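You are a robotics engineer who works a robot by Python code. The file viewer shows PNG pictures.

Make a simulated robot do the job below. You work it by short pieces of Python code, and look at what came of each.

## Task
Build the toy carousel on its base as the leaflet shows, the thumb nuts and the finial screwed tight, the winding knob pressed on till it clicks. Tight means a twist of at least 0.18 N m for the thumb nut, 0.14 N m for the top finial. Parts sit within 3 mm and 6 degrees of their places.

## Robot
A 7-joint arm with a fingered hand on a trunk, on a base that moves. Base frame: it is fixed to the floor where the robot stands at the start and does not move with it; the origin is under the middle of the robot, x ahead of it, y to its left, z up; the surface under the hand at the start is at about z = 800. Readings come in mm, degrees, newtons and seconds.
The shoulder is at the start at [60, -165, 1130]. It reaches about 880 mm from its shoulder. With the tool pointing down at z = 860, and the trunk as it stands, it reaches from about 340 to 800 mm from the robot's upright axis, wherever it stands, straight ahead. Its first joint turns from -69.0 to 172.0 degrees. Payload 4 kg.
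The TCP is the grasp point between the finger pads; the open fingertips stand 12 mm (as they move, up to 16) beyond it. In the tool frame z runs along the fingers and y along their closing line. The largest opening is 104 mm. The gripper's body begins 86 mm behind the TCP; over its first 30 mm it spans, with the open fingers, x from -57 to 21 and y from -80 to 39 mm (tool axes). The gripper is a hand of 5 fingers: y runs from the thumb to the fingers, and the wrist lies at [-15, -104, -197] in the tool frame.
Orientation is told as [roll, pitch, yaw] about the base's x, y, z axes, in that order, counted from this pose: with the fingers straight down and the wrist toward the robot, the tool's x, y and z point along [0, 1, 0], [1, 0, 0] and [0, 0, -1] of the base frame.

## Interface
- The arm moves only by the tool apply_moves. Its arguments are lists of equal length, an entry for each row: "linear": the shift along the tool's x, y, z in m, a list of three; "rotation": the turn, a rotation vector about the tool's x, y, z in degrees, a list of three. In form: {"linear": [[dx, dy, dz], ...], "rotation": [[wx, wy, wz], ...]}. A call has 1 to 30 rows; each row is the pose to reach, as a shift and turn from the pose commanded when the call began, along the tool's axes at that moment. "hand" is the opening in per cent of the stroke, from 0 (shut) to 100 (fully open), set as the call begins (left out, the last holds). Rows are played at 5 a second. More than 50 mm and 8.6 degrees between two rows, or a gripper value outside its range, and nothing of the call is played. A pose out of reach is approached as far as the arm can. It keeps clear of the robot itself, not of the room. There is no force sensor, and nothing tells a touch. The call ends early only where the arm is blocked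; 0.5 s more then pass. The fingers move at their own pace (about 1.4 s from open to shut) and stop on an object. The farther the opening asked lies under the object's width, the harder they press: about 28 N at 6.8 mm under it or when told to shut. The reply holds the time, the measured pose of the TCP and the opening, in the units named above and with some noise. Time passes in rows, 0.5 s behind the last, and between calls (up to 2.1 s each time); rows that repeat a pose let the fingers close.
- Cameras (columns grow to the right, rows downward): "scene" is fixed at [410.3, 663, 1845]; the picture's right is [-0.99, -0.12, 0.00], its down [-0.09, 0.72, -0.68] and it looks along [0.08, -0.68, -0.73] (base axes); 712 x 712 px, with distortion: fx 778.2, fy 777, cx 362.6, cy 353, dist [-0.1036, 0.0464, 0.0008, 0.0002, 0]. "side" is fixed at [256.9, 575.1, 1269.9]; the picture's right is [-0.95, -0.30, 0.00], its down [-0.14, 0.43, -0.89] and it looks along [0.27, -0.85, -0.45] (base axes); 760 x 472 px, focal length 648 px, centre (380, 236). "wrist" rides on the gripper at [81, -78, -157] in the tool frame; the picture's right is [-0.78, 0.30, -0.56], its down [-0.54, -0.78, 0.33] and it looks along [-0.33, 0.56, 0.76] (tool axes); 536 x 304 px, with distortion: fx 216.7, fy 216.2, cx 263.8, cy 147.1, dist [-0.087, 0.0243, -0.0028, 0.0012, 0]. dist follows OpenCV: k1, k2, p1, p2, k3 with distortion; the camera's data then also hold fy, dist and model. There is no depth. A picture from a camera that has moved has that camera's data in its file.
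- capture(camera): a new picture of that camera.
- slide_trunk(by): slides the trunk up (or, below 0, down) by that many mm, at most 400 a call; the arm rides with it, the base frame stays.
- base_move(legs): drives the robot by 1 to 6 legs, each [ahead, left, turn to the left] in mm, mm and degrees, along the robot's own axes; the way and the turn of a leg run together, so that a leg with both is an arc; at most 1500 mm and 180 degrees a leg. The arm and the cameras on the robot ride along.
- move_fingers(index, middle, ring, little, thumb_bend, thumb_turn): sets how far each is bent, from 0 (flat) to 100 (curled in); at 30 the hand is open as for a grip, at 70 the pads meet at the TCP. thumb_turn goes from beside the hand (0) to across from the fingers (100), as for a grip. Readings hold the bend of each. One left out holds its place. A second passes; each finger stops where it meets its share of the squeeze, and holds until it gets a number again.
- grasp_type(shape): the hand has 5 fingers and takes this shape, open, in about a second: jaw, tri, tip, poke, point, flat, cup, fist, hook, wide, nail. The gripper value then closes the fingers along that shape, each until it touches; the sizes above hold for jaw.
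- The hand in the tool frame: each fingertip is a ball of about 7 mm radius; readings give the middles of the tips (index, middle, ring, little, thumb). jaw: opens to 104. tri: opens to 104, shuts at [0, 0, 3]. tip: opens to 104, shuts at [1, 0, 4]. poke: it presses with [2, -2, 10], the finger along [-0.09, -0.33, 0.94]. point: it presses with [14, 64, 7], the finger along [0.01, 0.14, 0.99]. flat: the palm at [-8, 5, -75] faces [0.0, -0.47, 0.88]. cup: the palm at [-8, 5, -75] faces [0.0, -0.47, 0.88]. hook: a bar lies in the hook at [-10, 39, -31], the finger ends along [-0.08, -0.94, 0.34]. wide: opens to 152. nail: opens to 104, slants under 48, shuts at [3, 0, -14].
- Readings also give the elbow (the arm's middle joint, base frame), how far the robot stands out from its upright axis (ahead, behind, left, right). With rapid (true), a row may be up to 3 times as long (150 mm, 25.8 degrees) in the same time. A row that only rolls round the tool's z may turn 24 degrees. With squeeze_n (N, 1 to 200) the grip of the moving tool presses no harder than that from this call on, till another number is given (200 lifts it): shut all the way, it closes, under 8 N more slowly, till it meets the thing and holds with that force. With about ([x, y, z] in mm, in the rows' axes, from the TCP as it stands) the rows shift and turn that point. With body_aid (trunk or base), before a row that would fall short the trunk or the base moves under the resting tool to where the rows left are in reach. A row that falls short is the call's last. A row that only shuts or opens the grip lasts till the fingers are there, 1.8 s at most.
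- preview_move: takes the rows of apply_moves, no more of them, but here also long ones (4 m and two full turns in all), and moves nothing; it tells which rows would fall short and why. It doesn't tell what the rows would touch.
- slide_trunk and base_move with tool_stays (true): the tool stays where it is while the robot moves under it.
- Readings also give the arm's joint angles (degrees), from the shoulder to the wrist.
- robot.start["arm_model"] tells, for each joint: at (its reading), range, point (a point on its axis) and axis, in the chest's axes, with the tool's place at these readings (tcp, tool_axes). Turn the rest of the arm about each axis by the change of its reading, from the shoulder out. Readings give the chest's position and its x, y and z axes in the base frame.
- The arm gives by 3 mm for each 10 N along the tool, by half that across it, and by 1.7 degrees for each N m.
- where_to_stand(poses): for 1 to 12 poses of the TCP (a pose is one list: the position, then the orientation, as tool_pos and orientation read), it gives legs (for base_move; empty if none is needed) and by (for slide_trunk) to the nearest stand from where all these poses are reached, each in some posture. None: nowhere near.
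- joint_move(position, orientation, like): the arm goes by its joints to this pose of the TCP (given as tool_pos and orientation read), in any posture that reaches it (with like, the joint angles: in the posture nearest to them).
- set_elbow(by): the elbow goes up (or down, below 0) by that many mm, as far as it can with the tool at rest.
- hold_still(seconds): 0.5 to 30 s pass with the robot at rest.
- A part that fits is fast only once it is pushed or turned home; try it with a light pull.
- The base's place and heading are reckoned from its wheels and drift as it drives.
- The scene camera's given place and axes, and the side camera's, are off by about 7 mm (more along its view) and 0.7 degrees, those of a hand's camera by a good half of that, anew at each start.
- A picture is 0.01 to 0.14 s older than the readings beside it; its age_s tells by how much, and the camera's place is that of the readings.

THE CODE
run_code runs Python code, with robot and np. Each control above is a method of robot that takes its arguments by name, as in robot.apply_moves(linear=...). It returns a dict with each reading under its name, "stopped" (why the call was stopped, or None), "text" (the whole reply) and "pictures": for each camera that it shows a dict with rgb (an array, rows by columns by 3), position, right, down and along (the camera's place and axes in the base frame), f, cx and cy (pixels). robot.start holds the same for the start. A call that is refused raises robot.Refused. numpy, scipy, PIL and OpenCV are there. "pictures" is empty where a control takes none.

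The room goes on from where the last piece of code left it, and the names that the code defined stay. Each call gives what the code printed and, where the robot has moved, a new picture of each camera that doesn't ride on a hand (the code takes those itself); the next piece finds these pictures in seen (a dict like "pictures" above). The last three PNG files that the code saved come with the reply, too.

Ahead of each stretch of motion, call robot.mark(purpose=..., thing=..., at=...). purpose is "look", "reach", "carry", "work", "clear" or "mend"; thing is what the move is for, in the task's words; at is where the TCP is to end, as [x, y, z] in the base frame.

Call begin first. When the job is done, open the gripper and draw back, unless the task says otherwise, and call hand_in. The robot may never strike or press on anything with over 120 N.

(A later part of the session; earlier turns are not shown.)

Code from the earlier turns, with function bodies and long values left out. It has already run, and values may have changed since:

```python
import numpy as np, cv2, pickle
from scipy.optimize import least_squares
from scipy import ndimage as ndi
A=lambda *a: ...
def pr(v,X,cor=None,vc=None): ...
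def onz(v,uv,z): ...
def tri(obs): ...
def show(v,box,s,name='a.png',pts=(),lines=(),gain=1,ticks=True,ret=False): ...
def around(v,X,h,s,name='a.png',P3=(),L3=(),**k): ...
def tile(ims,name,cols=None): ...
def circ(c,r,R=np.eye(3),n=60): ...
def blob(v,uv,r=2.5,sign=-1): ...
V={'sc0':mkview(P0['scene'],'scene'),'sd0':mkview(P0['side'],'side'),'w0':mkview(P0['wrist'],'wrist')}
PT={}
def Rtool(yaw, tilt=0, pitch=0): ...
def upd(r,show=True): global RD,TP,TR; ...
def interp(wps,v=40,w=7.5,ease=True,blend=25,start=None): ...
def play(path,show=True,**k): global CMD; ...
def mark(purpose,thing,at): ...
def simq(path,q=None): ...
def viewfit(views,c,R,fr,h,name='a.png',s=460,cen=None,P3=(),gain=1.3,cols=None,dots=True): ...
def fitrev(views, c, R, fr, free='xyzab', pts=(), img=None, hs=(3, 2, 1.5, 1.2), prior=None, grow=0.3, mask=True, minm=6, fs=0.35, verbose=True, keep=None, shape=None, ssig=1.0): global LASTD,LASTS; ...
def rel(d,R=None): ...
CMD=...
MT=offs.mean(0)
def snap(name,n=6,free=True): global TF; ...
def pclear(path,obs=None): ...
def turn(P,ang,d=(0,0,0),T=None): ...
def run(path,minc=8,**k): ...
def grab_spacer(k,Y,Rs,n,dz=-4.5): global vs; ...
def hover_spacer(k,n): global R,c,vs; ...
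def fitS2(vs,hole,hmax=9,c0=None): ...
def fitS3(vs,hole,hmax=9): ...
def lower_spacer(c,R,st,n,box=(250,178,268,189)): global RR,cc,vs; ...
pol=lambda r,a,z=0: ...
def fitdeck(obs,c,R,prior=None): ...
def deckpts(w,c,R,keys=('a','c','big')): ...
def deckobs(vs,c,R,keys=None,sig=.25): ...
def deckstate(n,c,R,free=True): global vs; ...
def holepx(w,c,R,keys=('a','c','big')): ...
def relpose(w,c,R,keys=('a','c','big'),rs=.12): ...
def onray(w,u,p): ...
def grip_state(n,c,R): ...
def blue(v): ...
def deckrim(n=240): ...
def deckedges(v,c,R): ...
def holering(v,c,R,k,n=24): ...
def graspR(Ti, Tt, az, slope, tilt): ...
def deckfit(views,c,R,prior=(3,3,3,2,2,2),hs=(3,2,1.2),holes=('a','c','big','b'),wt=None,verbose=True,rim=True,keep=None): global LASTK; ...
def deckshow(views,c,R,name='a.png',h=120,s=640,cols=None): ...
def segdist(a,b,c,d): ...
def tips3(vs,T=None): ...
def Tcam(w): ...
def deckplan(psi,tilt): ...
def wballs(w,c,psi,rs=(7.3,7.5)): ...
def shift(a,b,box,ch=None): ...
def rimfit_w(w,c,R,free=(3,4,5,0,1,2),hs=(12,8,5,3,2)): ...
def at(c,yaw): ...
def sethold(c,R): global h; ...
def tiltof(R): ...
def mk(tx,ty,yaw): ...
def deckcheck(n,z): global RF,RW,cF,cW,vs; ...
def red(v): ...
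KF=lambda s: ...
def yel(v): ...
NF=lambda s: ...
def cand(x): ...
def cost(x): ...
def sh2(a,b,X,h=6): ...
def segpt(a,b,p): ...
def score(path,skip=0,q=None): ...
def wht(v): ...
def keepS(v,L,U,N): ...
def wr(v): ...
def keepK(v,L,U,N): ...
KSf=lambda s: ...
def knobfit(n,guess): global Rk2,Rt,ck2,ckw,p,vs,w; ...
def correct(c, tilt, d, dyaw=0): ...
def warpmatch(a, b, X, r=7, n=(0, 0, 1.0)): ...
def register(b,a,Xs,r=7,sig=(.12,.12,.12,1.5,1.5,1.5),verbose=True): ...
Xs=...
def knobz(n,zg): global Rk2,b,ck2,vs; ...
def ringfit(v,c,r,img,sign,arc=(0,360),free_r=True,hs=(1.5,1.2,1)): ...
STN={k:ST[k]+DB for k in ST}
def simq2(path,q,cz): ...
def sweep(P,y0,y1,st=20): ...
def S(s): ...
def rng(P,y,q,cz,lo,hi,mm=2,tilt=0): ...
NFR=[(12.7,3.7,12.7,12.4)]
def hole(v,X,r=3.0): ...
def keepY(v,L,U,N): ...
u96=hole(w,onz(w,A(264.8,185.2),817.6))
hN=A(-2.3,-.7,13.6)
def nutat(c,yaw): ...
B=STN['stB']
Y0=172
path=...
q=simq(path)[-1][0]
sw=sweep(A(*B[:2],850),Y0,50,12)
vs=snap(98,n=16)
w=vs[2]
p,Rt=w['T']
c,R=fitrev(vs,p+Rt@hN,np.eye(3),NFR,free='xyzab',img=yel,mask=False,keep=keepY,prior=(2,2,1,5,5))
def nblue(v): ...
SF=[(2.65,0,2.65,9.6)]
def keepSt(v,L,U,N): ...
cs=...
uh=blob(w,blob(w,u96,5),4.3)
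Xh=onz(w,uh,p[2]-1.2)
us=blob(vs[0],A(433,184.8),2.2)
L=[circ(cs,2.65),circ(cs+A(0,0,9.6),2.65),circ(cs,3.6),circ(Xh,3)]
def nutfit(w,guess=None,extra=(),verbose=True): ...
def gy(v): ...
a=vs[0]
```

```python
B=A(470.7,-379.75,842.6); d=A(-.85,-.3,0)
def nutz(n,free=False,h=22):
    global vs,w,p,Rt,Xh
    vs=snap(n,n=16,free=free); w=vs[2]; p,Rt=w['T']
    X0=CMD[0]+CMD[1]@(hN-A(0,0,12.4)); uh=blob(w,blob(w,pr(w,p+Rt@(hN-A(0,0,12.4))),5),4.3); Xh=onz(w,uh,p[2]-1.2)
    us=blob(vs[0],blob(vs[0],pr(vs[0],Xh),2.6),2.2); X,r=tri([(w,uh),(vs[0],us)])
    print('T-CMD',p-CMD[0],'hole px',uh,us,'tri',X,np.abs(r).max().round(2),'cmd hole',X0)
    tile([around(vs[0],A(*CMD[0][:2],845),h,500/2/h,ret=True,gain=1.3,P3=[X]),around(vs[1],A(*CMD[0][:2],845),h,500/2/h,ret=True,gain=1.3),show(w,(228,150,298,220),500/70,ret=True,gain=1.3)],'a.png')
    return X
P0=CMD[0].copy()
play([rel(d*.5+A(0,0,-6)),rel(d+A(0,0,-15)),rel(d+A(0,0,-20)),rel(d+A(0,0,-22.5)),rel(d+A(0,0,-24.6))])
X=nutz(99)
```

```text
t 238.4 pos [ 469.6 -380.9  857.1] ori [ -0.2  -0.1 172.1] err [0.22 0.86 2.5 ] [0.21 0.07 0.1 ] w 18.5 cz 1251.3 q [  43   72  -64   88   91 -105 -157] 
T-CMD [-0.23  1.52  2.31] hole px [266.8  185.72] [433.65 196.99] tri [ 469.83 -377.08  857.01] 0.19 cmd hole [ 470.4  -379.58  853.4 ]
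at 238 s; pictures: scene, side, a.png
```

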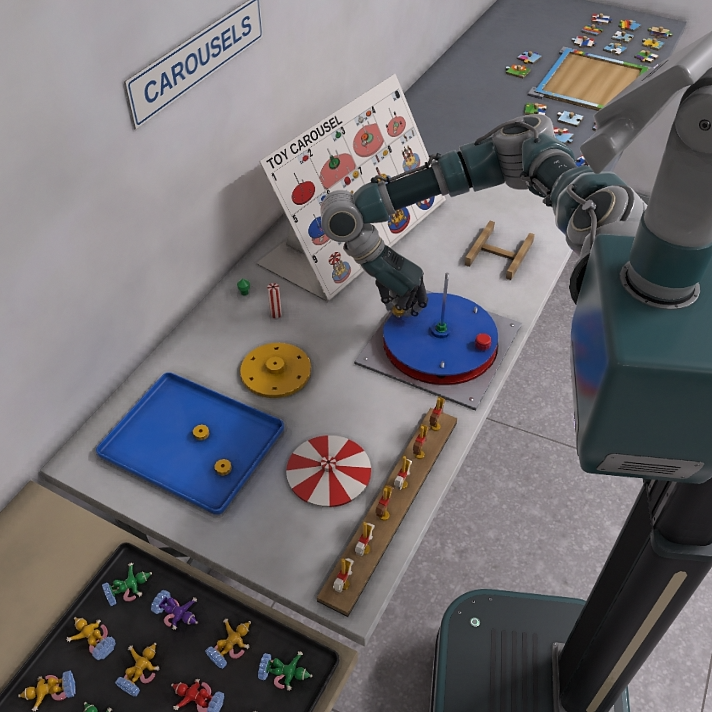

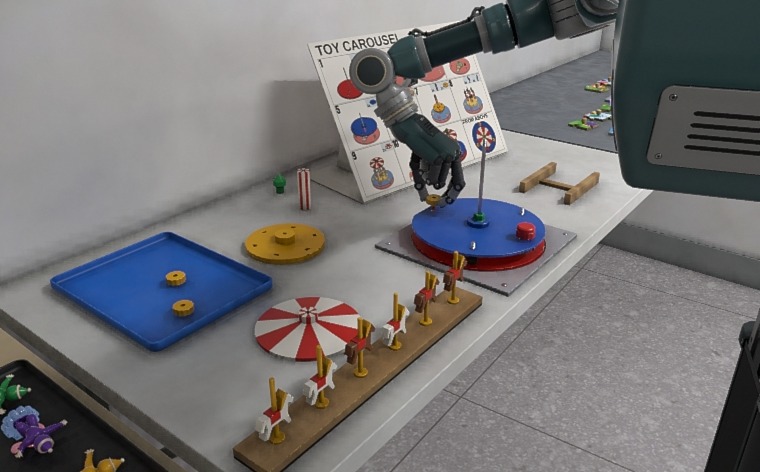

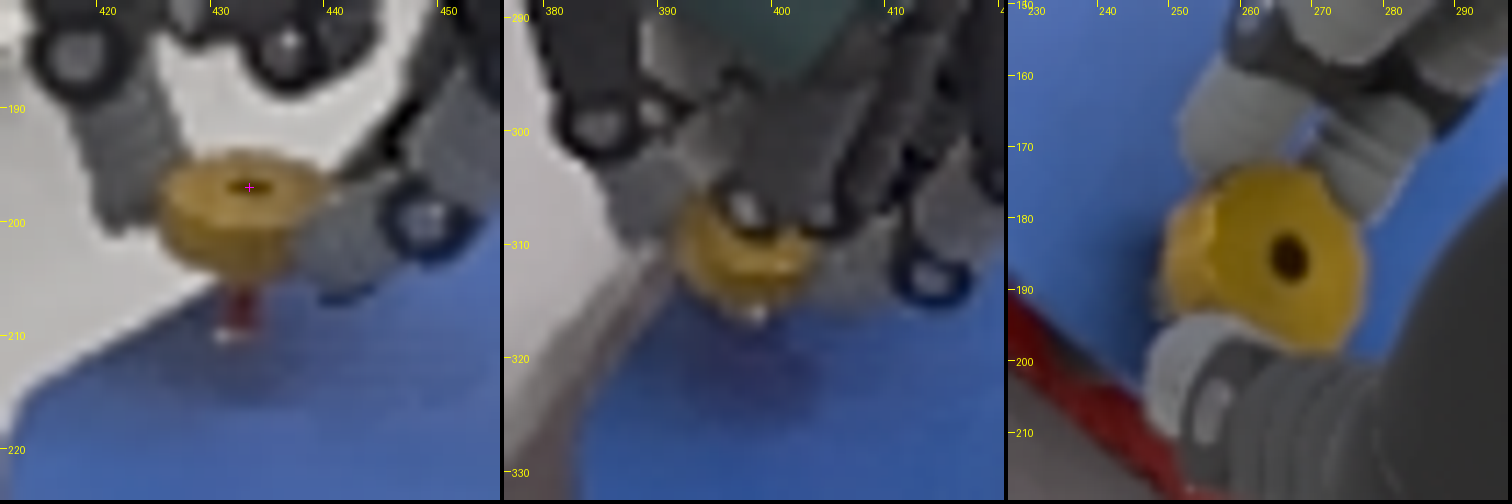

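```python
w98=V['w98']
ims=[show(w98,(60,0,460,304),2,ret=True,gain=1.3),show(w,(60,0,460,304),2,ret=True,gain=1.3)]
tile(ims,'b.png'); print(Xs); print(RD['fingertips'])
def topfit(v,c,R):
    pass
c,R=fitrev([w,vs[0],vs[1]],A(470.5,-378.5,844.5),np.eye(3),NFR,free='xyzab',img=yel,mask=False,keep=keepY,prior=(2,2,2,9,9),pts=[(w,A(0,0,12.4),A(266.8,185.72),.08),(vs[0],A(0,0,12.4),A(433.65,196.99),.1)])
L=[circ(c+R@A(0,0,12.4),12.7,R),circ(c+R@A(0,0,3.7),12.7,R),circ(c,5,R),circ(B-A(0,0,9.6),2.65),circ(B,2.65)]
tile([around(v,B+A(0,0,5),h,500/2/h,ret=True,gain=1.3,L3=l) for l in ([],L) for v,h in ((vs[0],14),(vs[1],14),(w,24))],'a.png',3)
```

```text
[array([ 326.51, -410.74,  840.  ]), array([ 465.65, -380.56,  840.  ]), array([ 326.61, -220.21,  808.5 ]), array([ 256.62, -410.13,  808.5 ]), array([ 317.8 , -202.71,  807.  ]), array([ 343.16, -178.17,  815.  ]), array([ 382.33, -148.9 ,  820.  ])]
[[9.4, 12.8, 3.0], [-8.8, 16.0, 3.8], [-25.4, -3.9, -65.8], [-37.3, -5.8, -71.5], [0.2, -18.1, 3.0]]
fit c [ 470.58 -377.75  844.63] axis [-3.3   3.07] g [-0.04 -0.04 -0.05] sd [0.5  0.3  0.14 1.43 2.34] n [32, 3, 22] med [0.15, 0.01, 0.02]
at 238 s; pictures: b.png, a.png
```

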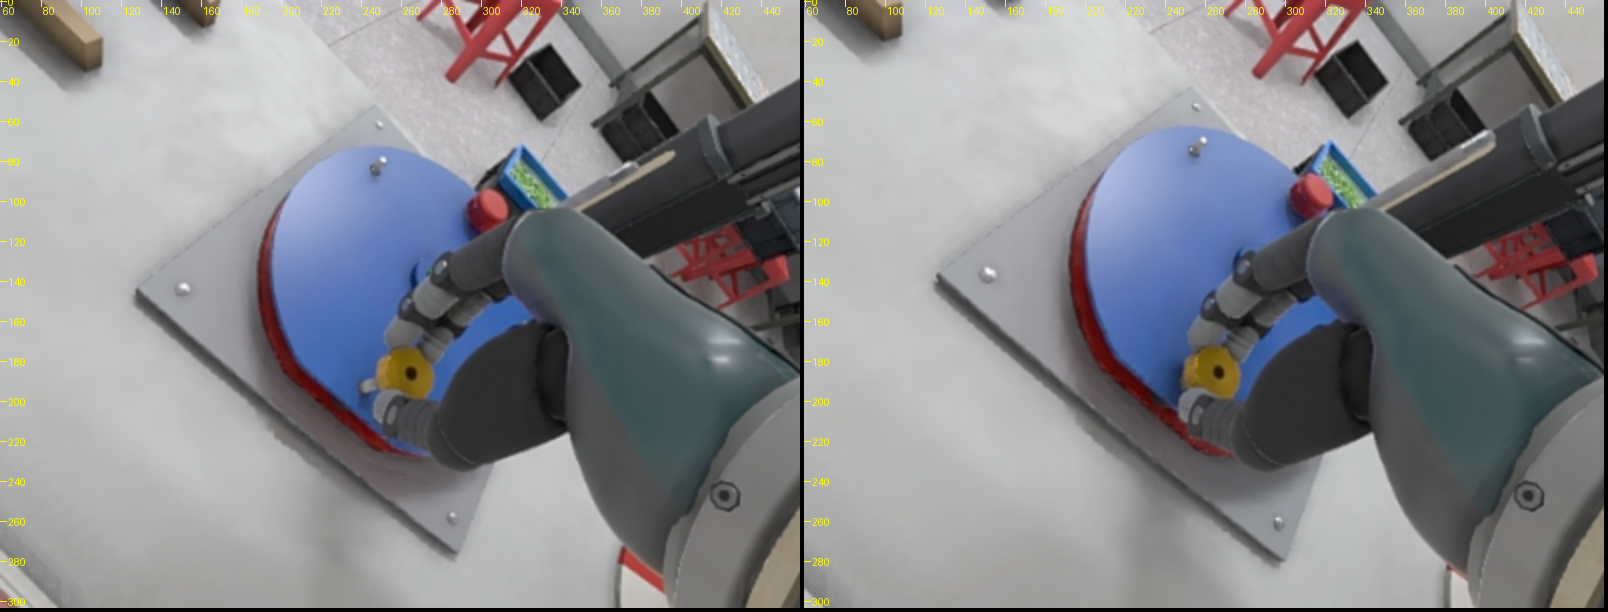

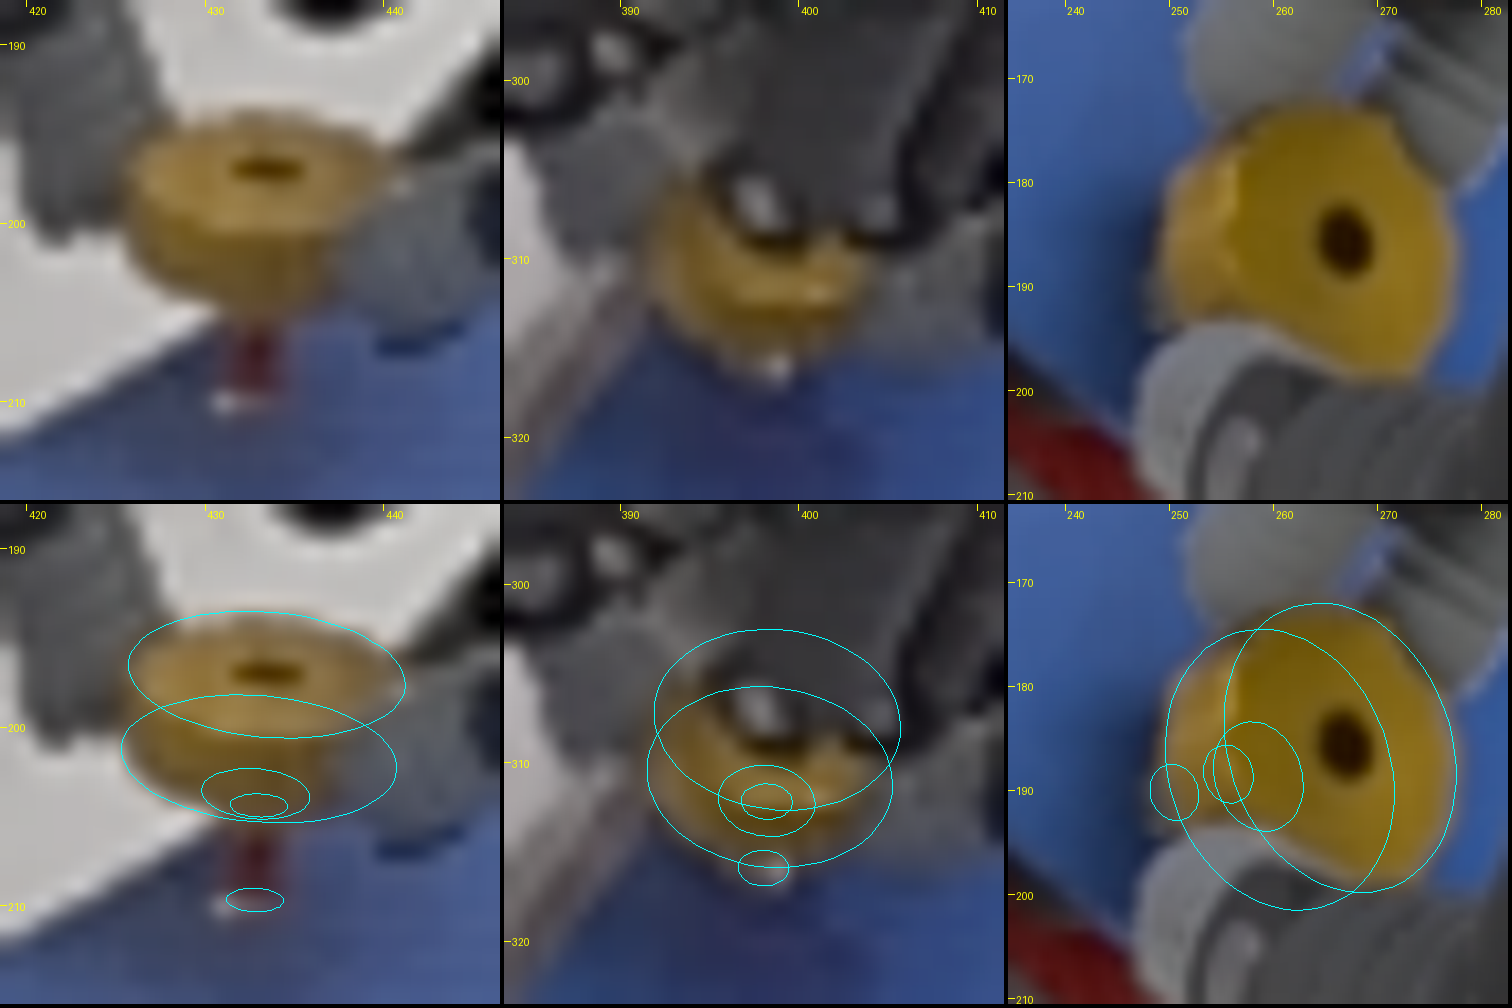

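```python
XB=[onz(w98,A(151.3,143.6),808.5),onz(w98,A(249,61.5),808.5),onz(w98,A(286,258),808.5),onz(w98,A(130,145),807),onz(w98,A(287,274),807),onz(w98,A(249,82),838),onz(w98,A(304,104),850)]
print(np.round(XB,1)); register(w,w98,XB); pp,RR=Tcam(w); print('hand-CMD',pp-CMD[0],'(hover: ',w98['T'][0]-w98['cmd'][0],')')
X,r=tri([(w,A(266.8,185.72)),(vs[0],A(433.65,196.99))]); print(X,r,RR.T@(X-pp))
c,R=fitrev([w,vs[0],vs[1]],A(470.5,-378.5,844.5),np.eye(3),NFR,free='xyzab',img=yel,mask=False,keep=keepY,prior=(2,2,2,9,9),pts=[(w,A(0,0,12.4),A(266.8,185.72),.08),(vs[0],A(0,0,12.4),A(433.65,196.99),.1)])
for n in (94,97,98,99): print(n); print(V['sd%d'%n]['rgb'][201:212,429:437,0])
```

```text
[[ 449.  -481.   808.5]
 [ 257.  -411.2  808.5]
 [ 520.  -288.9  808.5]
 [ 458.7 -497.9  807. ]
 [ 537.4 -282.9  807. ]
 [ 328.  -410.3  838. ]
 [ 317.4 -324.4  850. ]]
register 7 shift [-1.31 -0.31  0.39] rot [-0.21 -0.03 -0.07] [([0.2, 0.01], 0.23), ([-0.04, -0.16], 0.4), ([-0.29, 0.19], 0.26), ([0.06, -0.07], 0.09), ([0.22, 0.21], 0.2), ([-0.11, 0.1], 0.28), ([-0.49, -0.15], 0.09)]
hand-CMD [-0.88  1.39  2.52] (hover:  [ 0.15 -0.41 -0.11] )
[ 469.32 -377.14  857.15] [-0.    0.07  0.13 -0.02] [-3.31 -0.36 -0.01]
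fit c [ 469.98 -377.84  844.79] axis [-3.07  3.1 ] g [-0.03  0.    0.01] sd [0.51 0.3  0.14 1.46 2.39] n [32, 19] med [0.17, 0.08] 
94
[[156 156 156 157 157 159 163 162]
 [155 156 157 159 159 162 160 119]
 [156 157 158 139 141 133  83  62]
 [158 161 149 106 122 118  62  52]
 [160 159 124 103 116 192  91  53]
 [115  80  78 100 117 204  93  52]
 [ 55  49  72  88 125 230  99  46]
 [ 47  51  66  74 107 179  78  46]
 [ 49  50  58  61 128 235  99  45]
 [ 50  54  92  64  95 179  81  48]
 [ 52  53  62  53  52  72  52  50]]
97
[[174 175 176 176 177 178 181 180]
 [175 175 177 177 178 181 177 134]
 [175 177 177 153 153 147  94  69]
 [177 180 165 107 134 144  72  56]
 [178 178 138  98 122 235 104  56]
 [131  91  85  94 124 245 105  55]
 [ 63  56  76  79 125 239 102  51]
 [ 51  57  68  68 125 200  87  52]
 [ 54  58  60  60 144 239 101  51]
 [ 55  57  89  61 110 205  92  52]
 [ 58  58  69  62  62  86  58  55]]
98
[[169 170 171 172 173 174 178 179]
 [171 170 172 172 174 177 174 131]
 [172 174 174 147 148 143  90  66]
 [175 178 162  98 126 136  66  52]
 [178 178 134  92 119 235 102  51]
 [130  87  79  92 122 246 104  51]
 [ 63  54  71  76 123 239 100  47]
 [ 45  50  65  67 122 198  83  47]
 [ 48  51  59  60 143 239  99  46]
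 [ 49  54  91  62 111 209  90  48]
 [ 53  53  65  56  58  86  55  52]]
99
[[ 88  88  89  87  84  82  84  70]
 [ 86  84  81  78  74  69  73  65]
 [ 72  76  78  77  72  68  74  66]
 [ 99  86  74  74  71  68  69  61]
 [196 150  86  72  71  68  63  55]
 [138  74  52  61  52  55  64  58]
 [ 50  36  46  46  37  48  56  48]
 [ 29  37  47  47  43  51  53  45]
 [ 32  38  52  50  46  48  49  42]
 [ 37  51 104  80  66  55  50  42]
 [ 41  42  55  49  47  46  44  42]]
at 238 s; pictures: none, as the robot has not moved
```

```python
play([rel((0,0,2.0)),rel((0,0,3.6))])
X=nutz(100,free=True); register(w,w98,XB); pp,RR=Tcam(w); print('hand-CMD',pp-CMD[0],RD['fingertips'])
def nutpose(c0):
    global c,R,uh,us
    uh=blob(w,blob(w,pr(w,c0+A(0,0,12.4)),5),4.3); Xh=onz(w,uh,c0[2]+12.4); us=blob(vs[0],blob(vs[0],pr(vs[0],Xh),2.6),2.2)
    X,r=tri([(w,uh),(vs[0],us)]); print('top hole',X,r)
    c,R=fitrev([w,vs[0],vs[1]],X-A(0,0,12.4),np.eye(3),NFR,free='xyzab',img=yel,mask=False,keep=keepY,prior=(2,2,2,9,9),pts=[(w,A(0,0,12.4),uh,.08),(vs[0],A(0,0,12.4),us,.1)])
    return X
X=nutpose(X-A(0,0,12.4))
```

```text
t 239.3 pos [ 468.7 -382.2  857.7] ori [ -0.2  -0.2 172.1] err [-0.68 -0.44 -0.5 ] [0.23 0.17 0.1 ] w 18.5 cz 1251.0 q [  43   72  -64   89   91 -105 -157] 
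T-CMD [-0.26  0.15 -0.44] hole px [266.66 185.8 ] [434.06 197.01] tri [ 469.4  -377.87  856.68] 0.24 cmd hole [ 470.4  -379.58  857.  ]
register 7 shift [-1.14  0.88  0.33] rot [-0.11 -0.02 -0.02] [([0.11, 0.06], 0.2), ([0.16, -0.09], 0.35), ([-0.17, -0.06], 0.25), ([0.02, -0.06], 0.07), ([0.29, 0.16], 0.15), ([-0.23, -0.14], 0.2), ([-0.12, 0.08], 0.08)]
hand-CMD [-1.04  1.11 -0.22] [[9.4, 12.8, 3.0], [-8.8, 16.0, 3.8], [-25.4, -3.9, -65.8], [-37.3, -5.8, -71.5], [0.2, -18.1, 3.0]]
top hole [ 468.85 -377.05  857.17] [ 0.   -0.01 -0.02  0.  ]
fit c [ 469.64 -378.33  844.87] axis [-3.51  5.72] g [-0.07 -0.09 -0.16] sd [0.47 0.29 0.14 1.39 2.19] n [34, 4, 21] med [0.18, 0.17, 0.17]
at 239 s; pictures: scene, side, a.png
```

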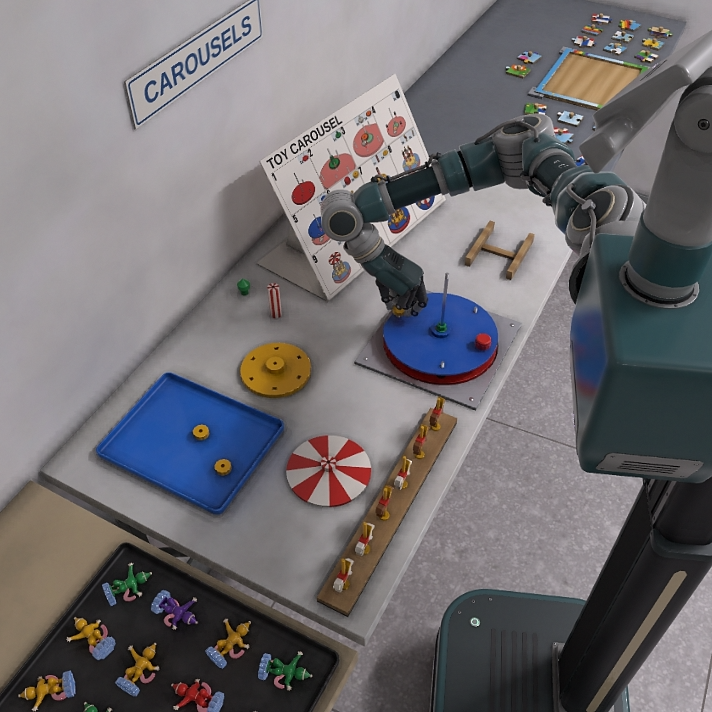

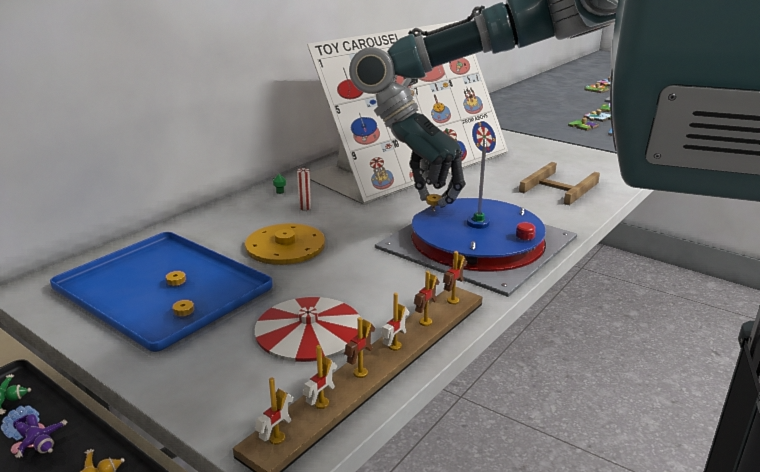

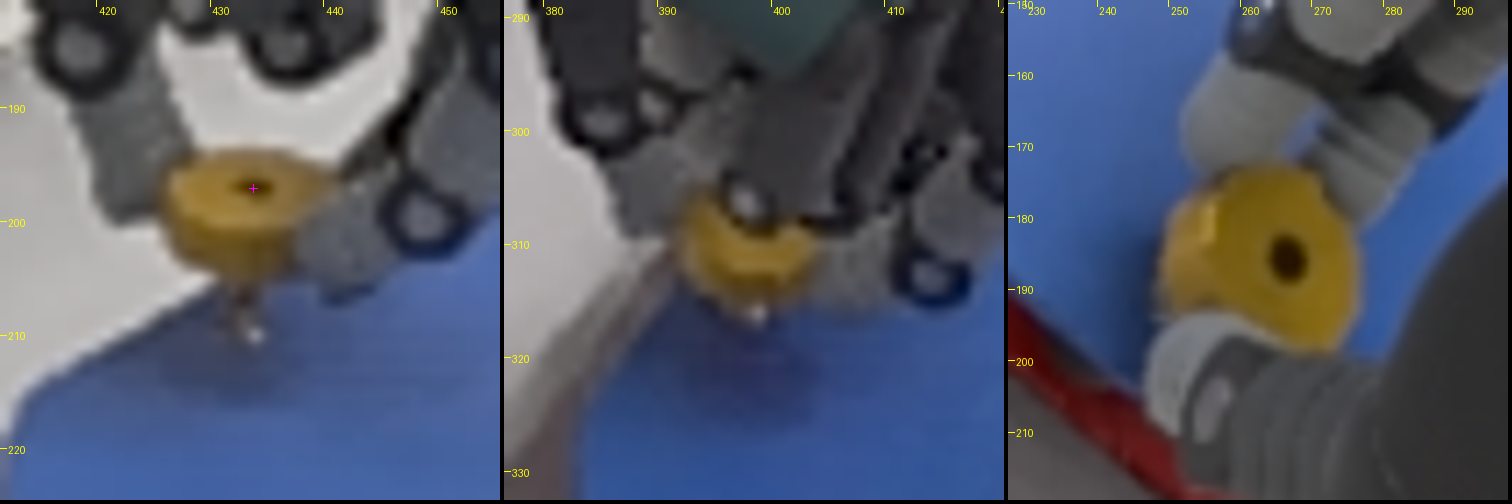

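```python
def handshift(na,nb,offs=(A(0,32,-8),A(-5,38,-35),A(0,-35,-22),A(-25,0,-75))):
    a0=V['sd%s'%na]; pa,Ra=a0['T']; pb=V['sd%s'%nb]['T'][0]; out=[]
    for o in offs:
        X=pa+Ra@o; obs=[]
        for k in ('sd','sc'):
            a,b=V[k+str(na)],V[k+str(nb)]; ua=pr(a,X); du=pr(a,X+pb-pa)-ua
            g=np.arange(-5,5.1); dx,dy=[x.ravel() for x in np.meshgrid(g,g)]
            Sm=lambda v,u:ndi.map_coordinates(ndi.gaussian_filter(v['rgb'].astype(float).mean(2),.6),[u[1]+dy,u[0]+dx],order=3)
            P=Sm(a,ua); Ib=ndi.gaussian_filter(b['rgb'].astype(float).mean(2),.6)
            f=lambda s:ndi.map_coordinates(Ib,[ua[1]+s[1]+dy,ua[0]+s[0]+dx],order=1)*s[2]+s[3]-P
            s=least_squares(f,np.r_[du+.01,1,0],loss='soft_l1',f_scale=3); obs.append((a,ua+s.x[:2])); print('   ',k,s.x[:2],round(np.std(s.fun),1),end='')
        Y,r=tri(obs); print('  ->',Y-X,np.abs(r).max().round(2)); out.append(Y-X)
    return np.median(out,0)
for a,b in ((98,99),(98,100),(99,100)):
    print(a,b,'cmd',V['w%d'%b]['cmd'][0]-V['w%d'%a]['cmd'][0],'reg',Tcam(V['w%d'%b])[0]-Tcam(V['w%d'%a])[0]); print(handshift(a,b))
for n in (98,99,100): r=V['w%d'%n]['raw']; print(n,r[0][0]-V['w%d'%n]['cmd'][0], r[1][0]-V['w%d'%n]['cmd'][1]@MT-V['w%d'%n]['cmd'][0])
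```

```text
98 99 cmd [ -0.85  -0.3  -24.6 ] reg [ -1.88   1.51 -21.97]
    sd [ 0.3  13.27] 19.4    sc [0.46 9.74] 3.2  -> [ -2.14   2.2  -21.91] 0.01
    sd [ 0.15 13.9 ] 7.2    sc [ 0.27 10.22] 3.5  -> [ -1.92   2.24 -22.44] 0.01
    sd [ 0.52 13.46] 14.0    sc [0.72 9.71] 4.5  -> [ -1.72   0.53 -23.19] 0.05
    sd [ 0.6  14.37] 1.6    sc [ 0.16 10.3 ] 1.4  -> [ -1.52   0.19 -23.32] 0.24
[ -1.82   1.36 -22.81]
98 100 cmd [ -0.85  -0.3  -21.  ] reg [ -2.04   1.22 -21.11]
    sd [ 0.29 12.86] 18.6    sc [0.32 9.64] 3.8  -> [ -2.06   2.79 -21.02] 0.09
    sd [ 0.32 13.15] 8.3    sc [0.45 9.66] 4.1  -> [ -2.13   2.1  -21.18] 0.0
    sd [ 0.85 13.29] 14.0    sc [1.07 9.64] 4.0  -> [ -2.37   0.77 -22.71] 0.07
    sd [ 0.54 13.76] 1.7    sc [ 2.79 11.69] 2.0  -> [ -5.13  10.18 -18.11] 0.75
[ -2.25   2.44 -21.1 ]
99 100 cmd [0.  0.  3.6] reg [-0.16 -0.28  0.86]
    sd [ 0.03 -0.3 ] 4.8    sc [ 0.01 -0.07] 2.8  -> [-0.08  0.57  0.75] 0.03
    sd [ 0.14 -0.34] 3.8    sc [ 0.15 -0.37] 2.6  -> [-0.14 -0.54  0.4 ] 0.03
    sd [ 0.3  -0.29] 5.2    sc [ 0.25 -0.32] 4.1  -> [-0.39 -0.47  0.4 ] 0.01
    sd [ 0.17 -0.94] 1.8    sc [2.33 1.13] 1.0  -> [-3.45  9.3   5.4 ] 0.75
[-0.27  0.05  0.58]
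98 [ 1.17 -1.64 -0.3 ] [-0.09 -0.57 -0.54]
99 [0.22 0.86 2.5 ] [-0.24  1.73  1.66]
100 [-0.68 -0.44 -0.5 ] [-0.14  0.83 -1.84]
at 239 s; pictures: none, as the robot has not moved
```

```python
e=pp-CMD[0]; cb=A(469.53,-378.0,844.3)
T1=correct(cb-e,A(-3,4.3),A(1.17,-1.75,0))
T0=interp([T1],w=2.7,ease=False)[0]
play([(T0[0]+A(0,0,1.2),T0[1]),(T1[0]+A(0,0,2.0),T1[1]),(T1[0]+A(0,0,.2),T1[1])])
X=nutz(101,free=True); register(w,w98,XB); pp,RR=Tcam(w); print('hand-CMD',pp-CMD[0],RD['fingertips'])
X=nutpose(X-A(0,0,12.4))
```

```text
t 240.2 pos [ 469.7 -384.1  857.1] ori [ -3.9  -3.6 172.2] err [-1.57  0.43 -1.11] [0.06 0.03 0.08] w 18.9 cz 1251.1 q [  43   70  -63   84   93 -108 -161] 
T-CMD [-0.79  0.43 -0.09] hole px [266.43 185.97] [433.27 195.46] tri [ 471.36 -380.98  857.95] 0.13 cmd hole [ 472.22 -382.27  857.12]
register 7 shift [-1.2   1.02  0.91] rot [-0.16 -0.04 -0.12] [([0.15, -0.13], 0.2), ([0.02, -0.14], 0.27), ([-0.12, 0.19], 0.36), ([0.06, 0.0], 0.12), ([0.1, 0.17], 0.16), ([-0.78, 0.12], 0.32), ([-0.7, -0.1], 0.1)]
hand-CMD [-1.47  1.61  0.67] [[9.4, 12.8, 3.0], [-7.6, 16.7, 3.8], [-25.4, -3.9, -65.8], [-37.3, -5.8, -71.5], [0.2, -18.1, 3.0]]
top hole [ 470.74 -379.73  858.62] [-0.    0.04  0.08 -0.02]
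fit c [ 470.89 -380.12  846.24] axis [-0.68  1.7 ] g [-0.1   0.03 -0.09] sd [0.46 0.27 0.13 1.28 2.13] n [34, 3, 21] med [0.13, 0.03, 0.17]
at 240 s; pictures: scene, side, a.png
```

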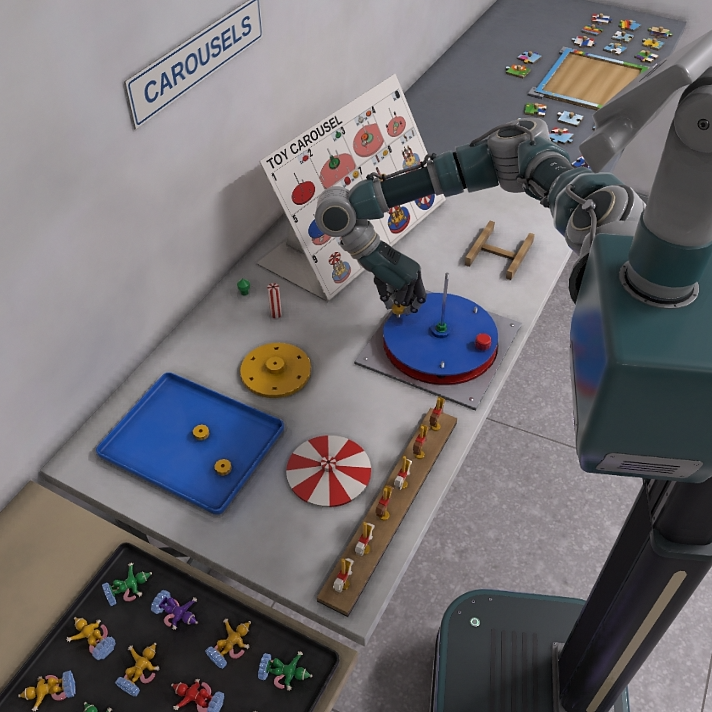

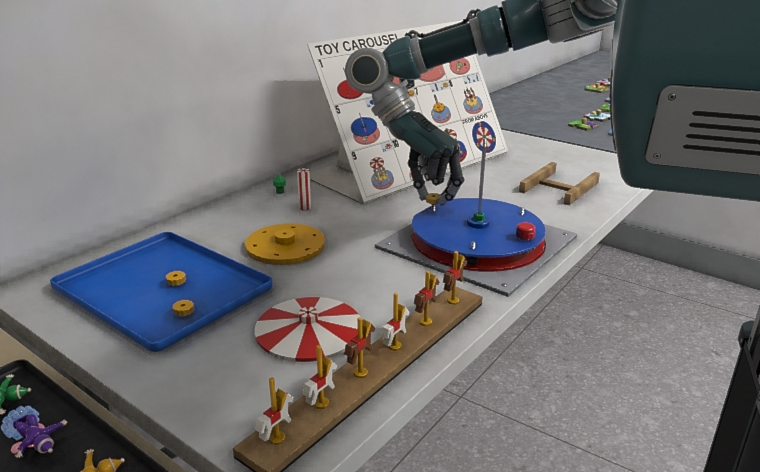

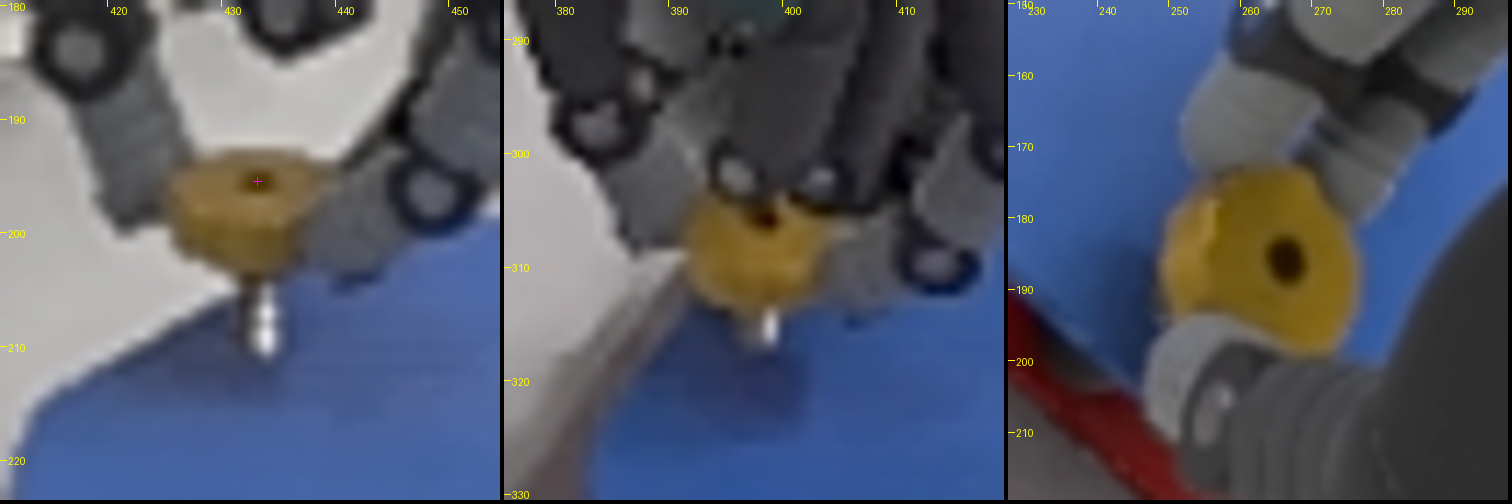

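```python
play([rel((0,0,-1.8)),rel((0,0,-3.4))])
X=nutz(102); register(w,w98,XB,verbose=False); pp,RR=Tcam(w); print('hand-CMD',pp-CMD[0],RD['fingertips'])
X=nutpose(X-A(0,0,12.4))
```

```text
t 241.0 pos [ 471.  -382.8  854.8] ori [ -3.9  -3.6 172.2] err [-0.27  1.73 -0.01] [0.06 0.03 0.08] w 18.9 cz 1251.1 q [  43   70  -63   83   93 -108 -162] 
T-CMD [-0.94  1.84  0.41] hole px [266.43 185.96] [433.64 197.24] tri [ 471.03 -379.69  855.17] 0.56 cmd hole [ 472.22 -382.27  853.72]
hand-CMD [-1.69  1.27  0.59] [[9.4, 12.8, 3.0], [-7.6, 16.7, 3.8], [-25.4, -3.9, -65.8], [-37.3, -5.8, -71.5], [0.2, -18.1, 3.0]]
top hole [ 470.45 -380.15  855.23] [ 0.   -0.08 -0.15  0.03]
fit c [ 470.78 -380.15  842.82] axis [-1.34 -0.07] g [-0.08  0.01  0.03] sd [0.47 0.29 0.13 1.34 2.18] n [38, 4, 21] med [0.2, 0.01, 0.2]
at 241 s; pictures: scene, side, a.png
```

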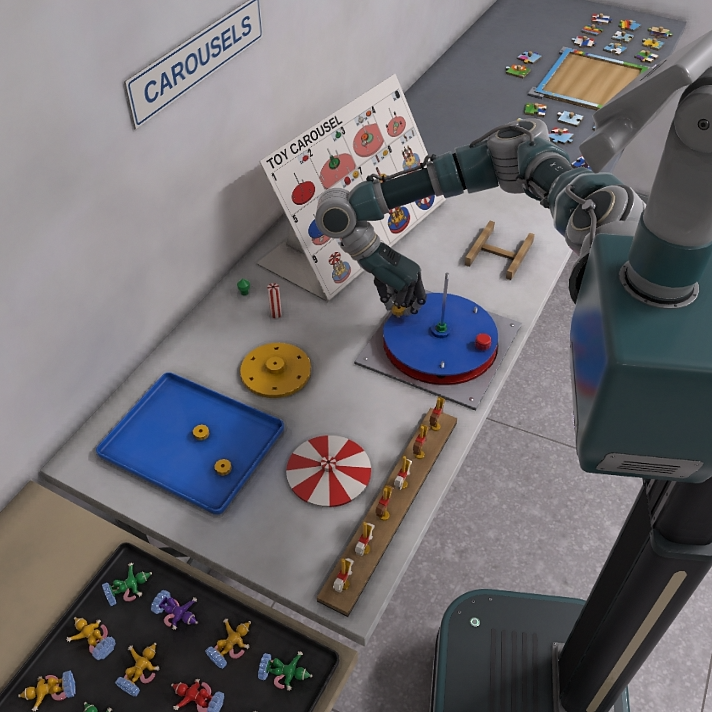

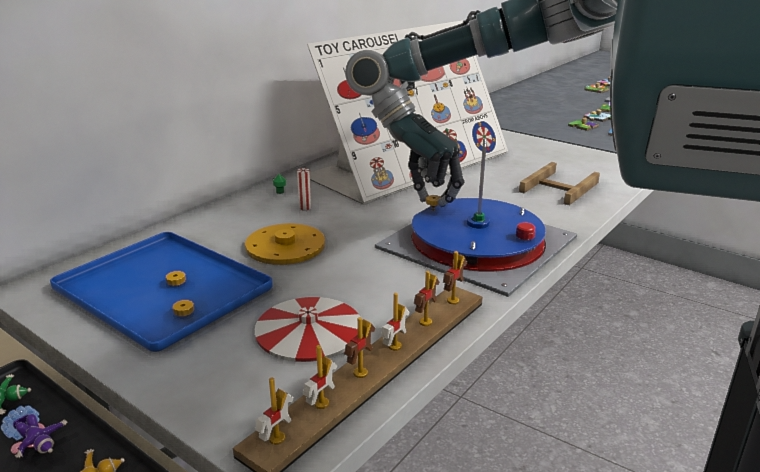

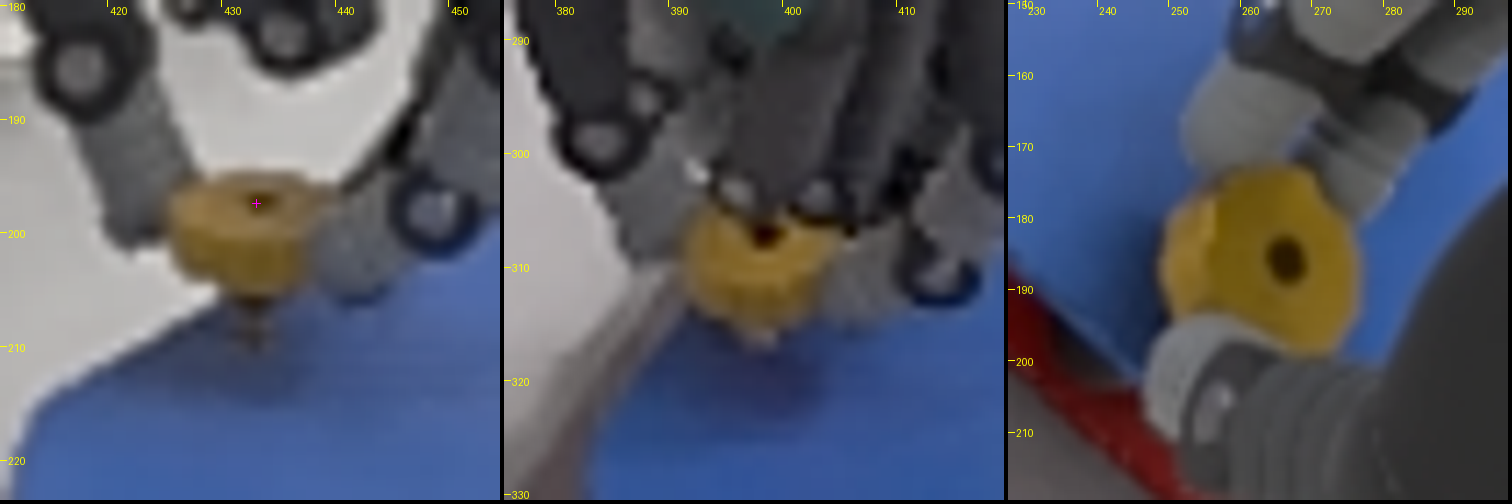

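```python
play([rel((0.1,0.1,-1.6)),rel((0.2,0.2,-3.2))])
X=nutz(103); register(w,w98,XB,verbose=False); pp,RR=Tcam(w); print('hand-CMD',pp-CMD[0],RD['fingertips'])
X=nutpose(X-A(0,0,12.4))
```

```text
t 241.7 pos [ 469.9 -383.4  850.5] ori [ -4.   -3.7 172.2] err [-1.57  0.93 -1.11] [0.17 0.11 0.07] w 19.3 cz 1251.1 q [  43   70  -63   83   93 -108 -162] 
T-CMD [-1.89  1.27 -0.43] hole px [266.5  185.94] [433.35 199.07] tri [ 470.81 -380.43  851.8 ] 0.11 cmd hole [ 472.42 -382.07  850.52]
hand-CMD [-1.65  1.28  0.25] [[9.4, 12.8, 3.0], [-7.6, 16.7, 3.8], [-25.4, -3.9, -65.8], [-37.3, -5.8, -71.5], [0.2, -18.7, 2.0]]
top hole [ 470.78 -380.05  851.95] [ 0.   -0.08 -0.14  0.03]
fit c [ 470.98 -380.31  839.53] axis [-0.81  1.08] g [-0.02  0.05  0.  ] sd [0.49 0.31 0.13 1.47 2.26] n [36, 3, 18] med [0.15, 0.06, 0.05]
at 242 s; pictures: scene, side, a.png
```

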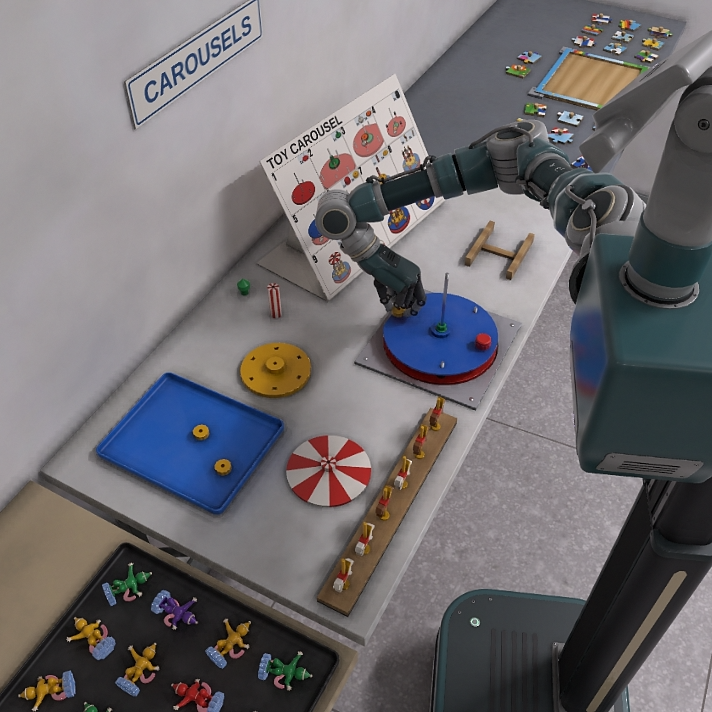

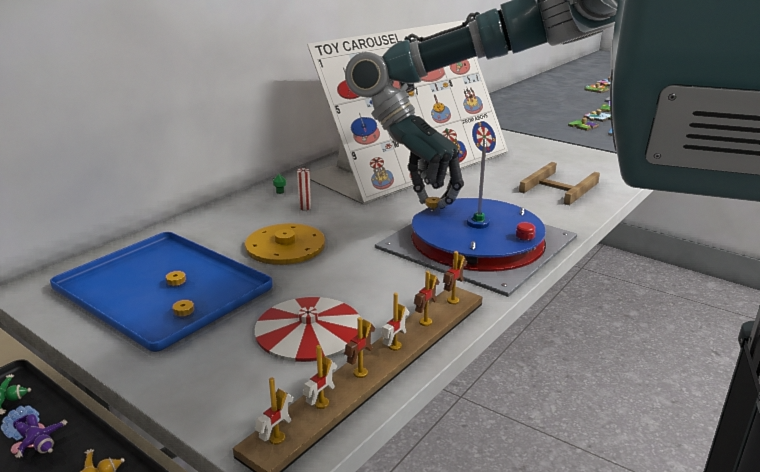

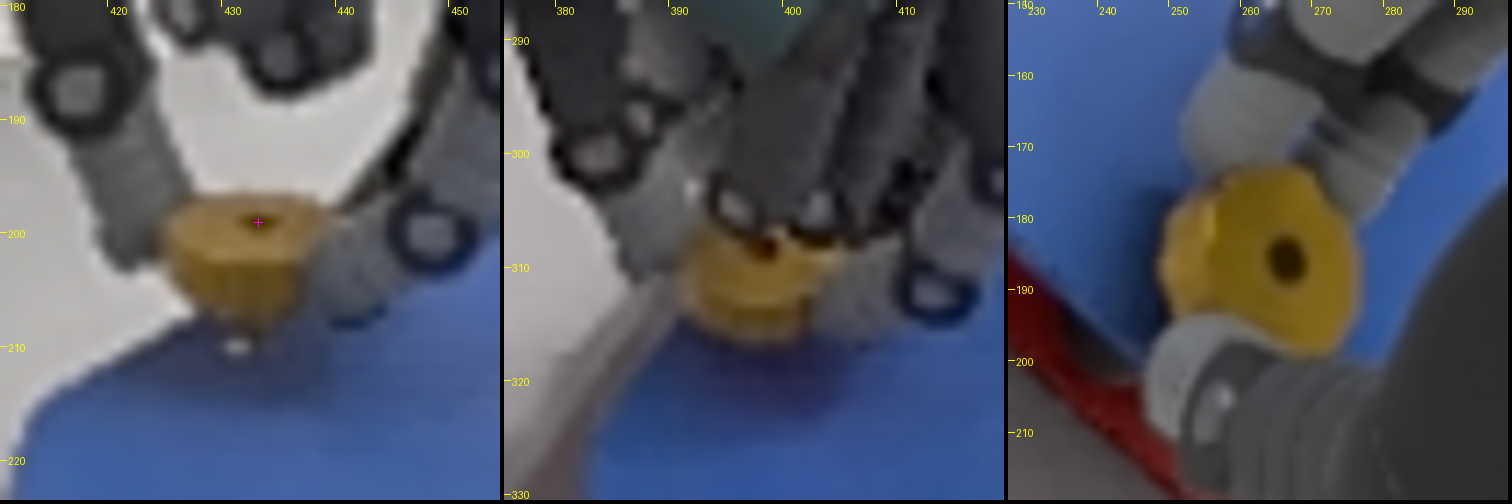

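```python
play([rel((0,0,-2)),rel((0,0,-4))])
X=nutz(104); register(w,w98,XB,verbose=False); pp,RR=Tcam(w); print('hand-CMD',pp-CMD[0],RD['fingertips'])
X=nutpose(X-A(0,0,12.4))
```

```text
t 242.6 pos [ 470.1 -384.1  849.3] ori [ -4.1  -3.5 172.2] err [-1.37  0.23  1.69] [ 0.24 -0.1   0.06] w 18.4 cz 1251.1 q [  43   69  -63   82   93 -107 -162] 
T-CMD [-2.19  1.29  2.27] hole px [267.33 185.56] [433.4  200.17] tri [ 469.94 -379.52  850.45] 0.2 cmd hole [ 472.42 -382.07  846.52]
hand-CMD [-1.72  1.25  2.09] [[7.4, 12.3, 3.4], [-8.6, 16.6, 3.6], [-25.4, -3.9, -65.8], [-37.3, -5.8, -71.5], [0.1, -18.1, 3.2]]
top hole [ 470.31 -379.59  850.29] [ 0.   -0.01 -0.02  0.  ]
fit c [ 470.58 -379.76  837.9 ] axis [-1.12  0.64] g [ 0.06  0.   -0.09] sd [0.53 0.3  0.13 1.43 2.47] n [32, 21] med [0.15, 0.05]
at 243 s; pictures: scene, side, a.png
```

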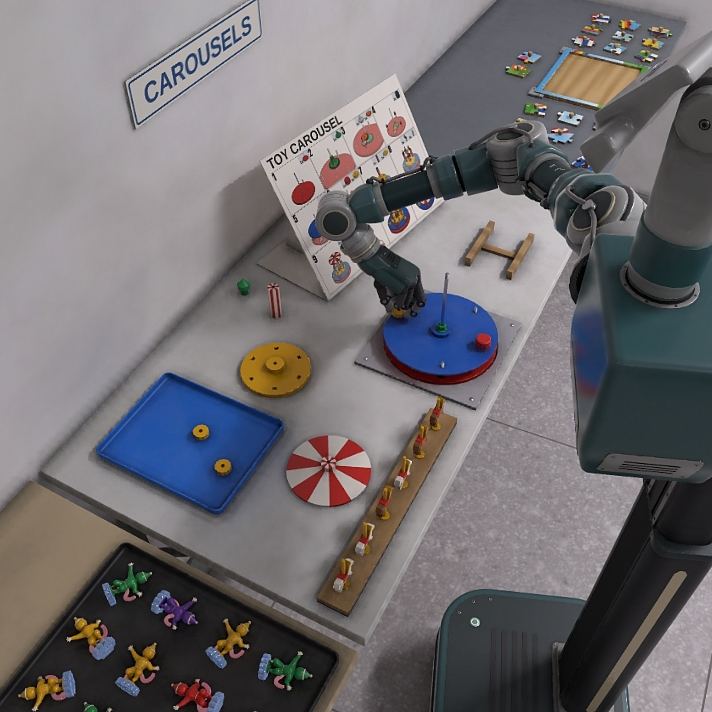

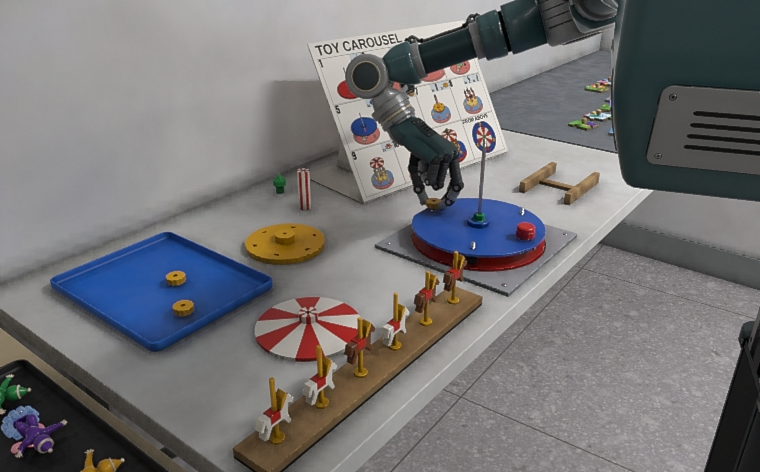

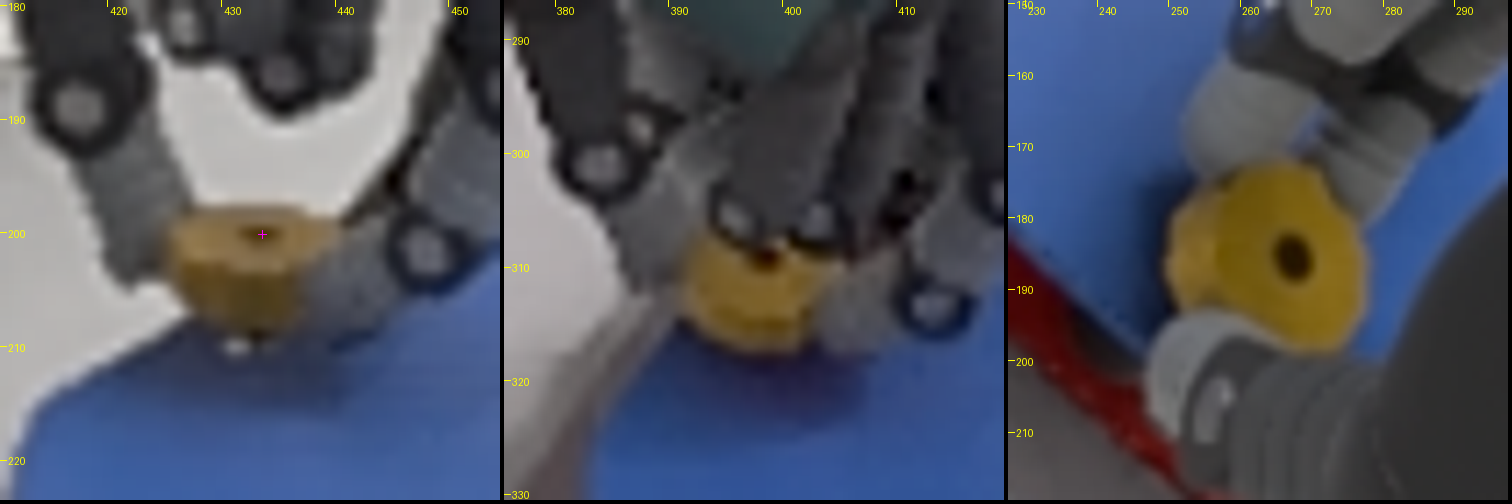

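```python
Bc=A(470.6,-379.8); e=(pp-CMD[0])[:2]; n=14; ANG=-117
path=[turn(Bc-e,ANG*i/n,A(*(e*.6*i/n),.3)) for i in range(1,n+1)]
print(S(score(path)))
mark('work','thumb nut',path[-1][0])
run(path)
X=nutz(105); print(RD['fingertips'])
```

```text
{'e': 0.01, 'm': 4.2, 'M': [85, 50, 80, 45, 4, 10, 15], 'ax': 38, 'horse': 192, 'leaf': 91, 'dq': 8, 'fa': 142, 'n': 14, 'q': [19, 97, -67, 99, 160, -31, -112], 'ez': 1276}
end q [  19   97  -67   99  160  -31 -112] min margins [85 50 80 45  4 10 15] elbow-axle 228 elbow end [ 188.01 -466.61 1276.15] err 0.0 {'leaf': 91, 'axle': 38, 'horse': 192}
t 245.8 pos [ 469.2 -377.7  848.4] ori [-3.9 -3.5 55.5] err [0.45 0.34 0.49] [-0.09 -0.01  0.38] w 18.3 cz 1252.2 q [  19   97  -67   99  160  -30 -112] 
T-CMD [-0.    0.76  0.37] hole px [267.97 185.53] [428.16 203.49] tri [ 478.03 -378.65  842.95] 0.4 cmd hole [ 470.34 -379.92  846.82]
[[7.4, 12.3, 3.4], [-8.6, 16.6, 3.6], [-25.4, -3.9, -65.8], [-37.3, -5.8, -71.5], [1.8, -18.0, 2.4]]
at 246 s; pictures: scene, side, a.png
```

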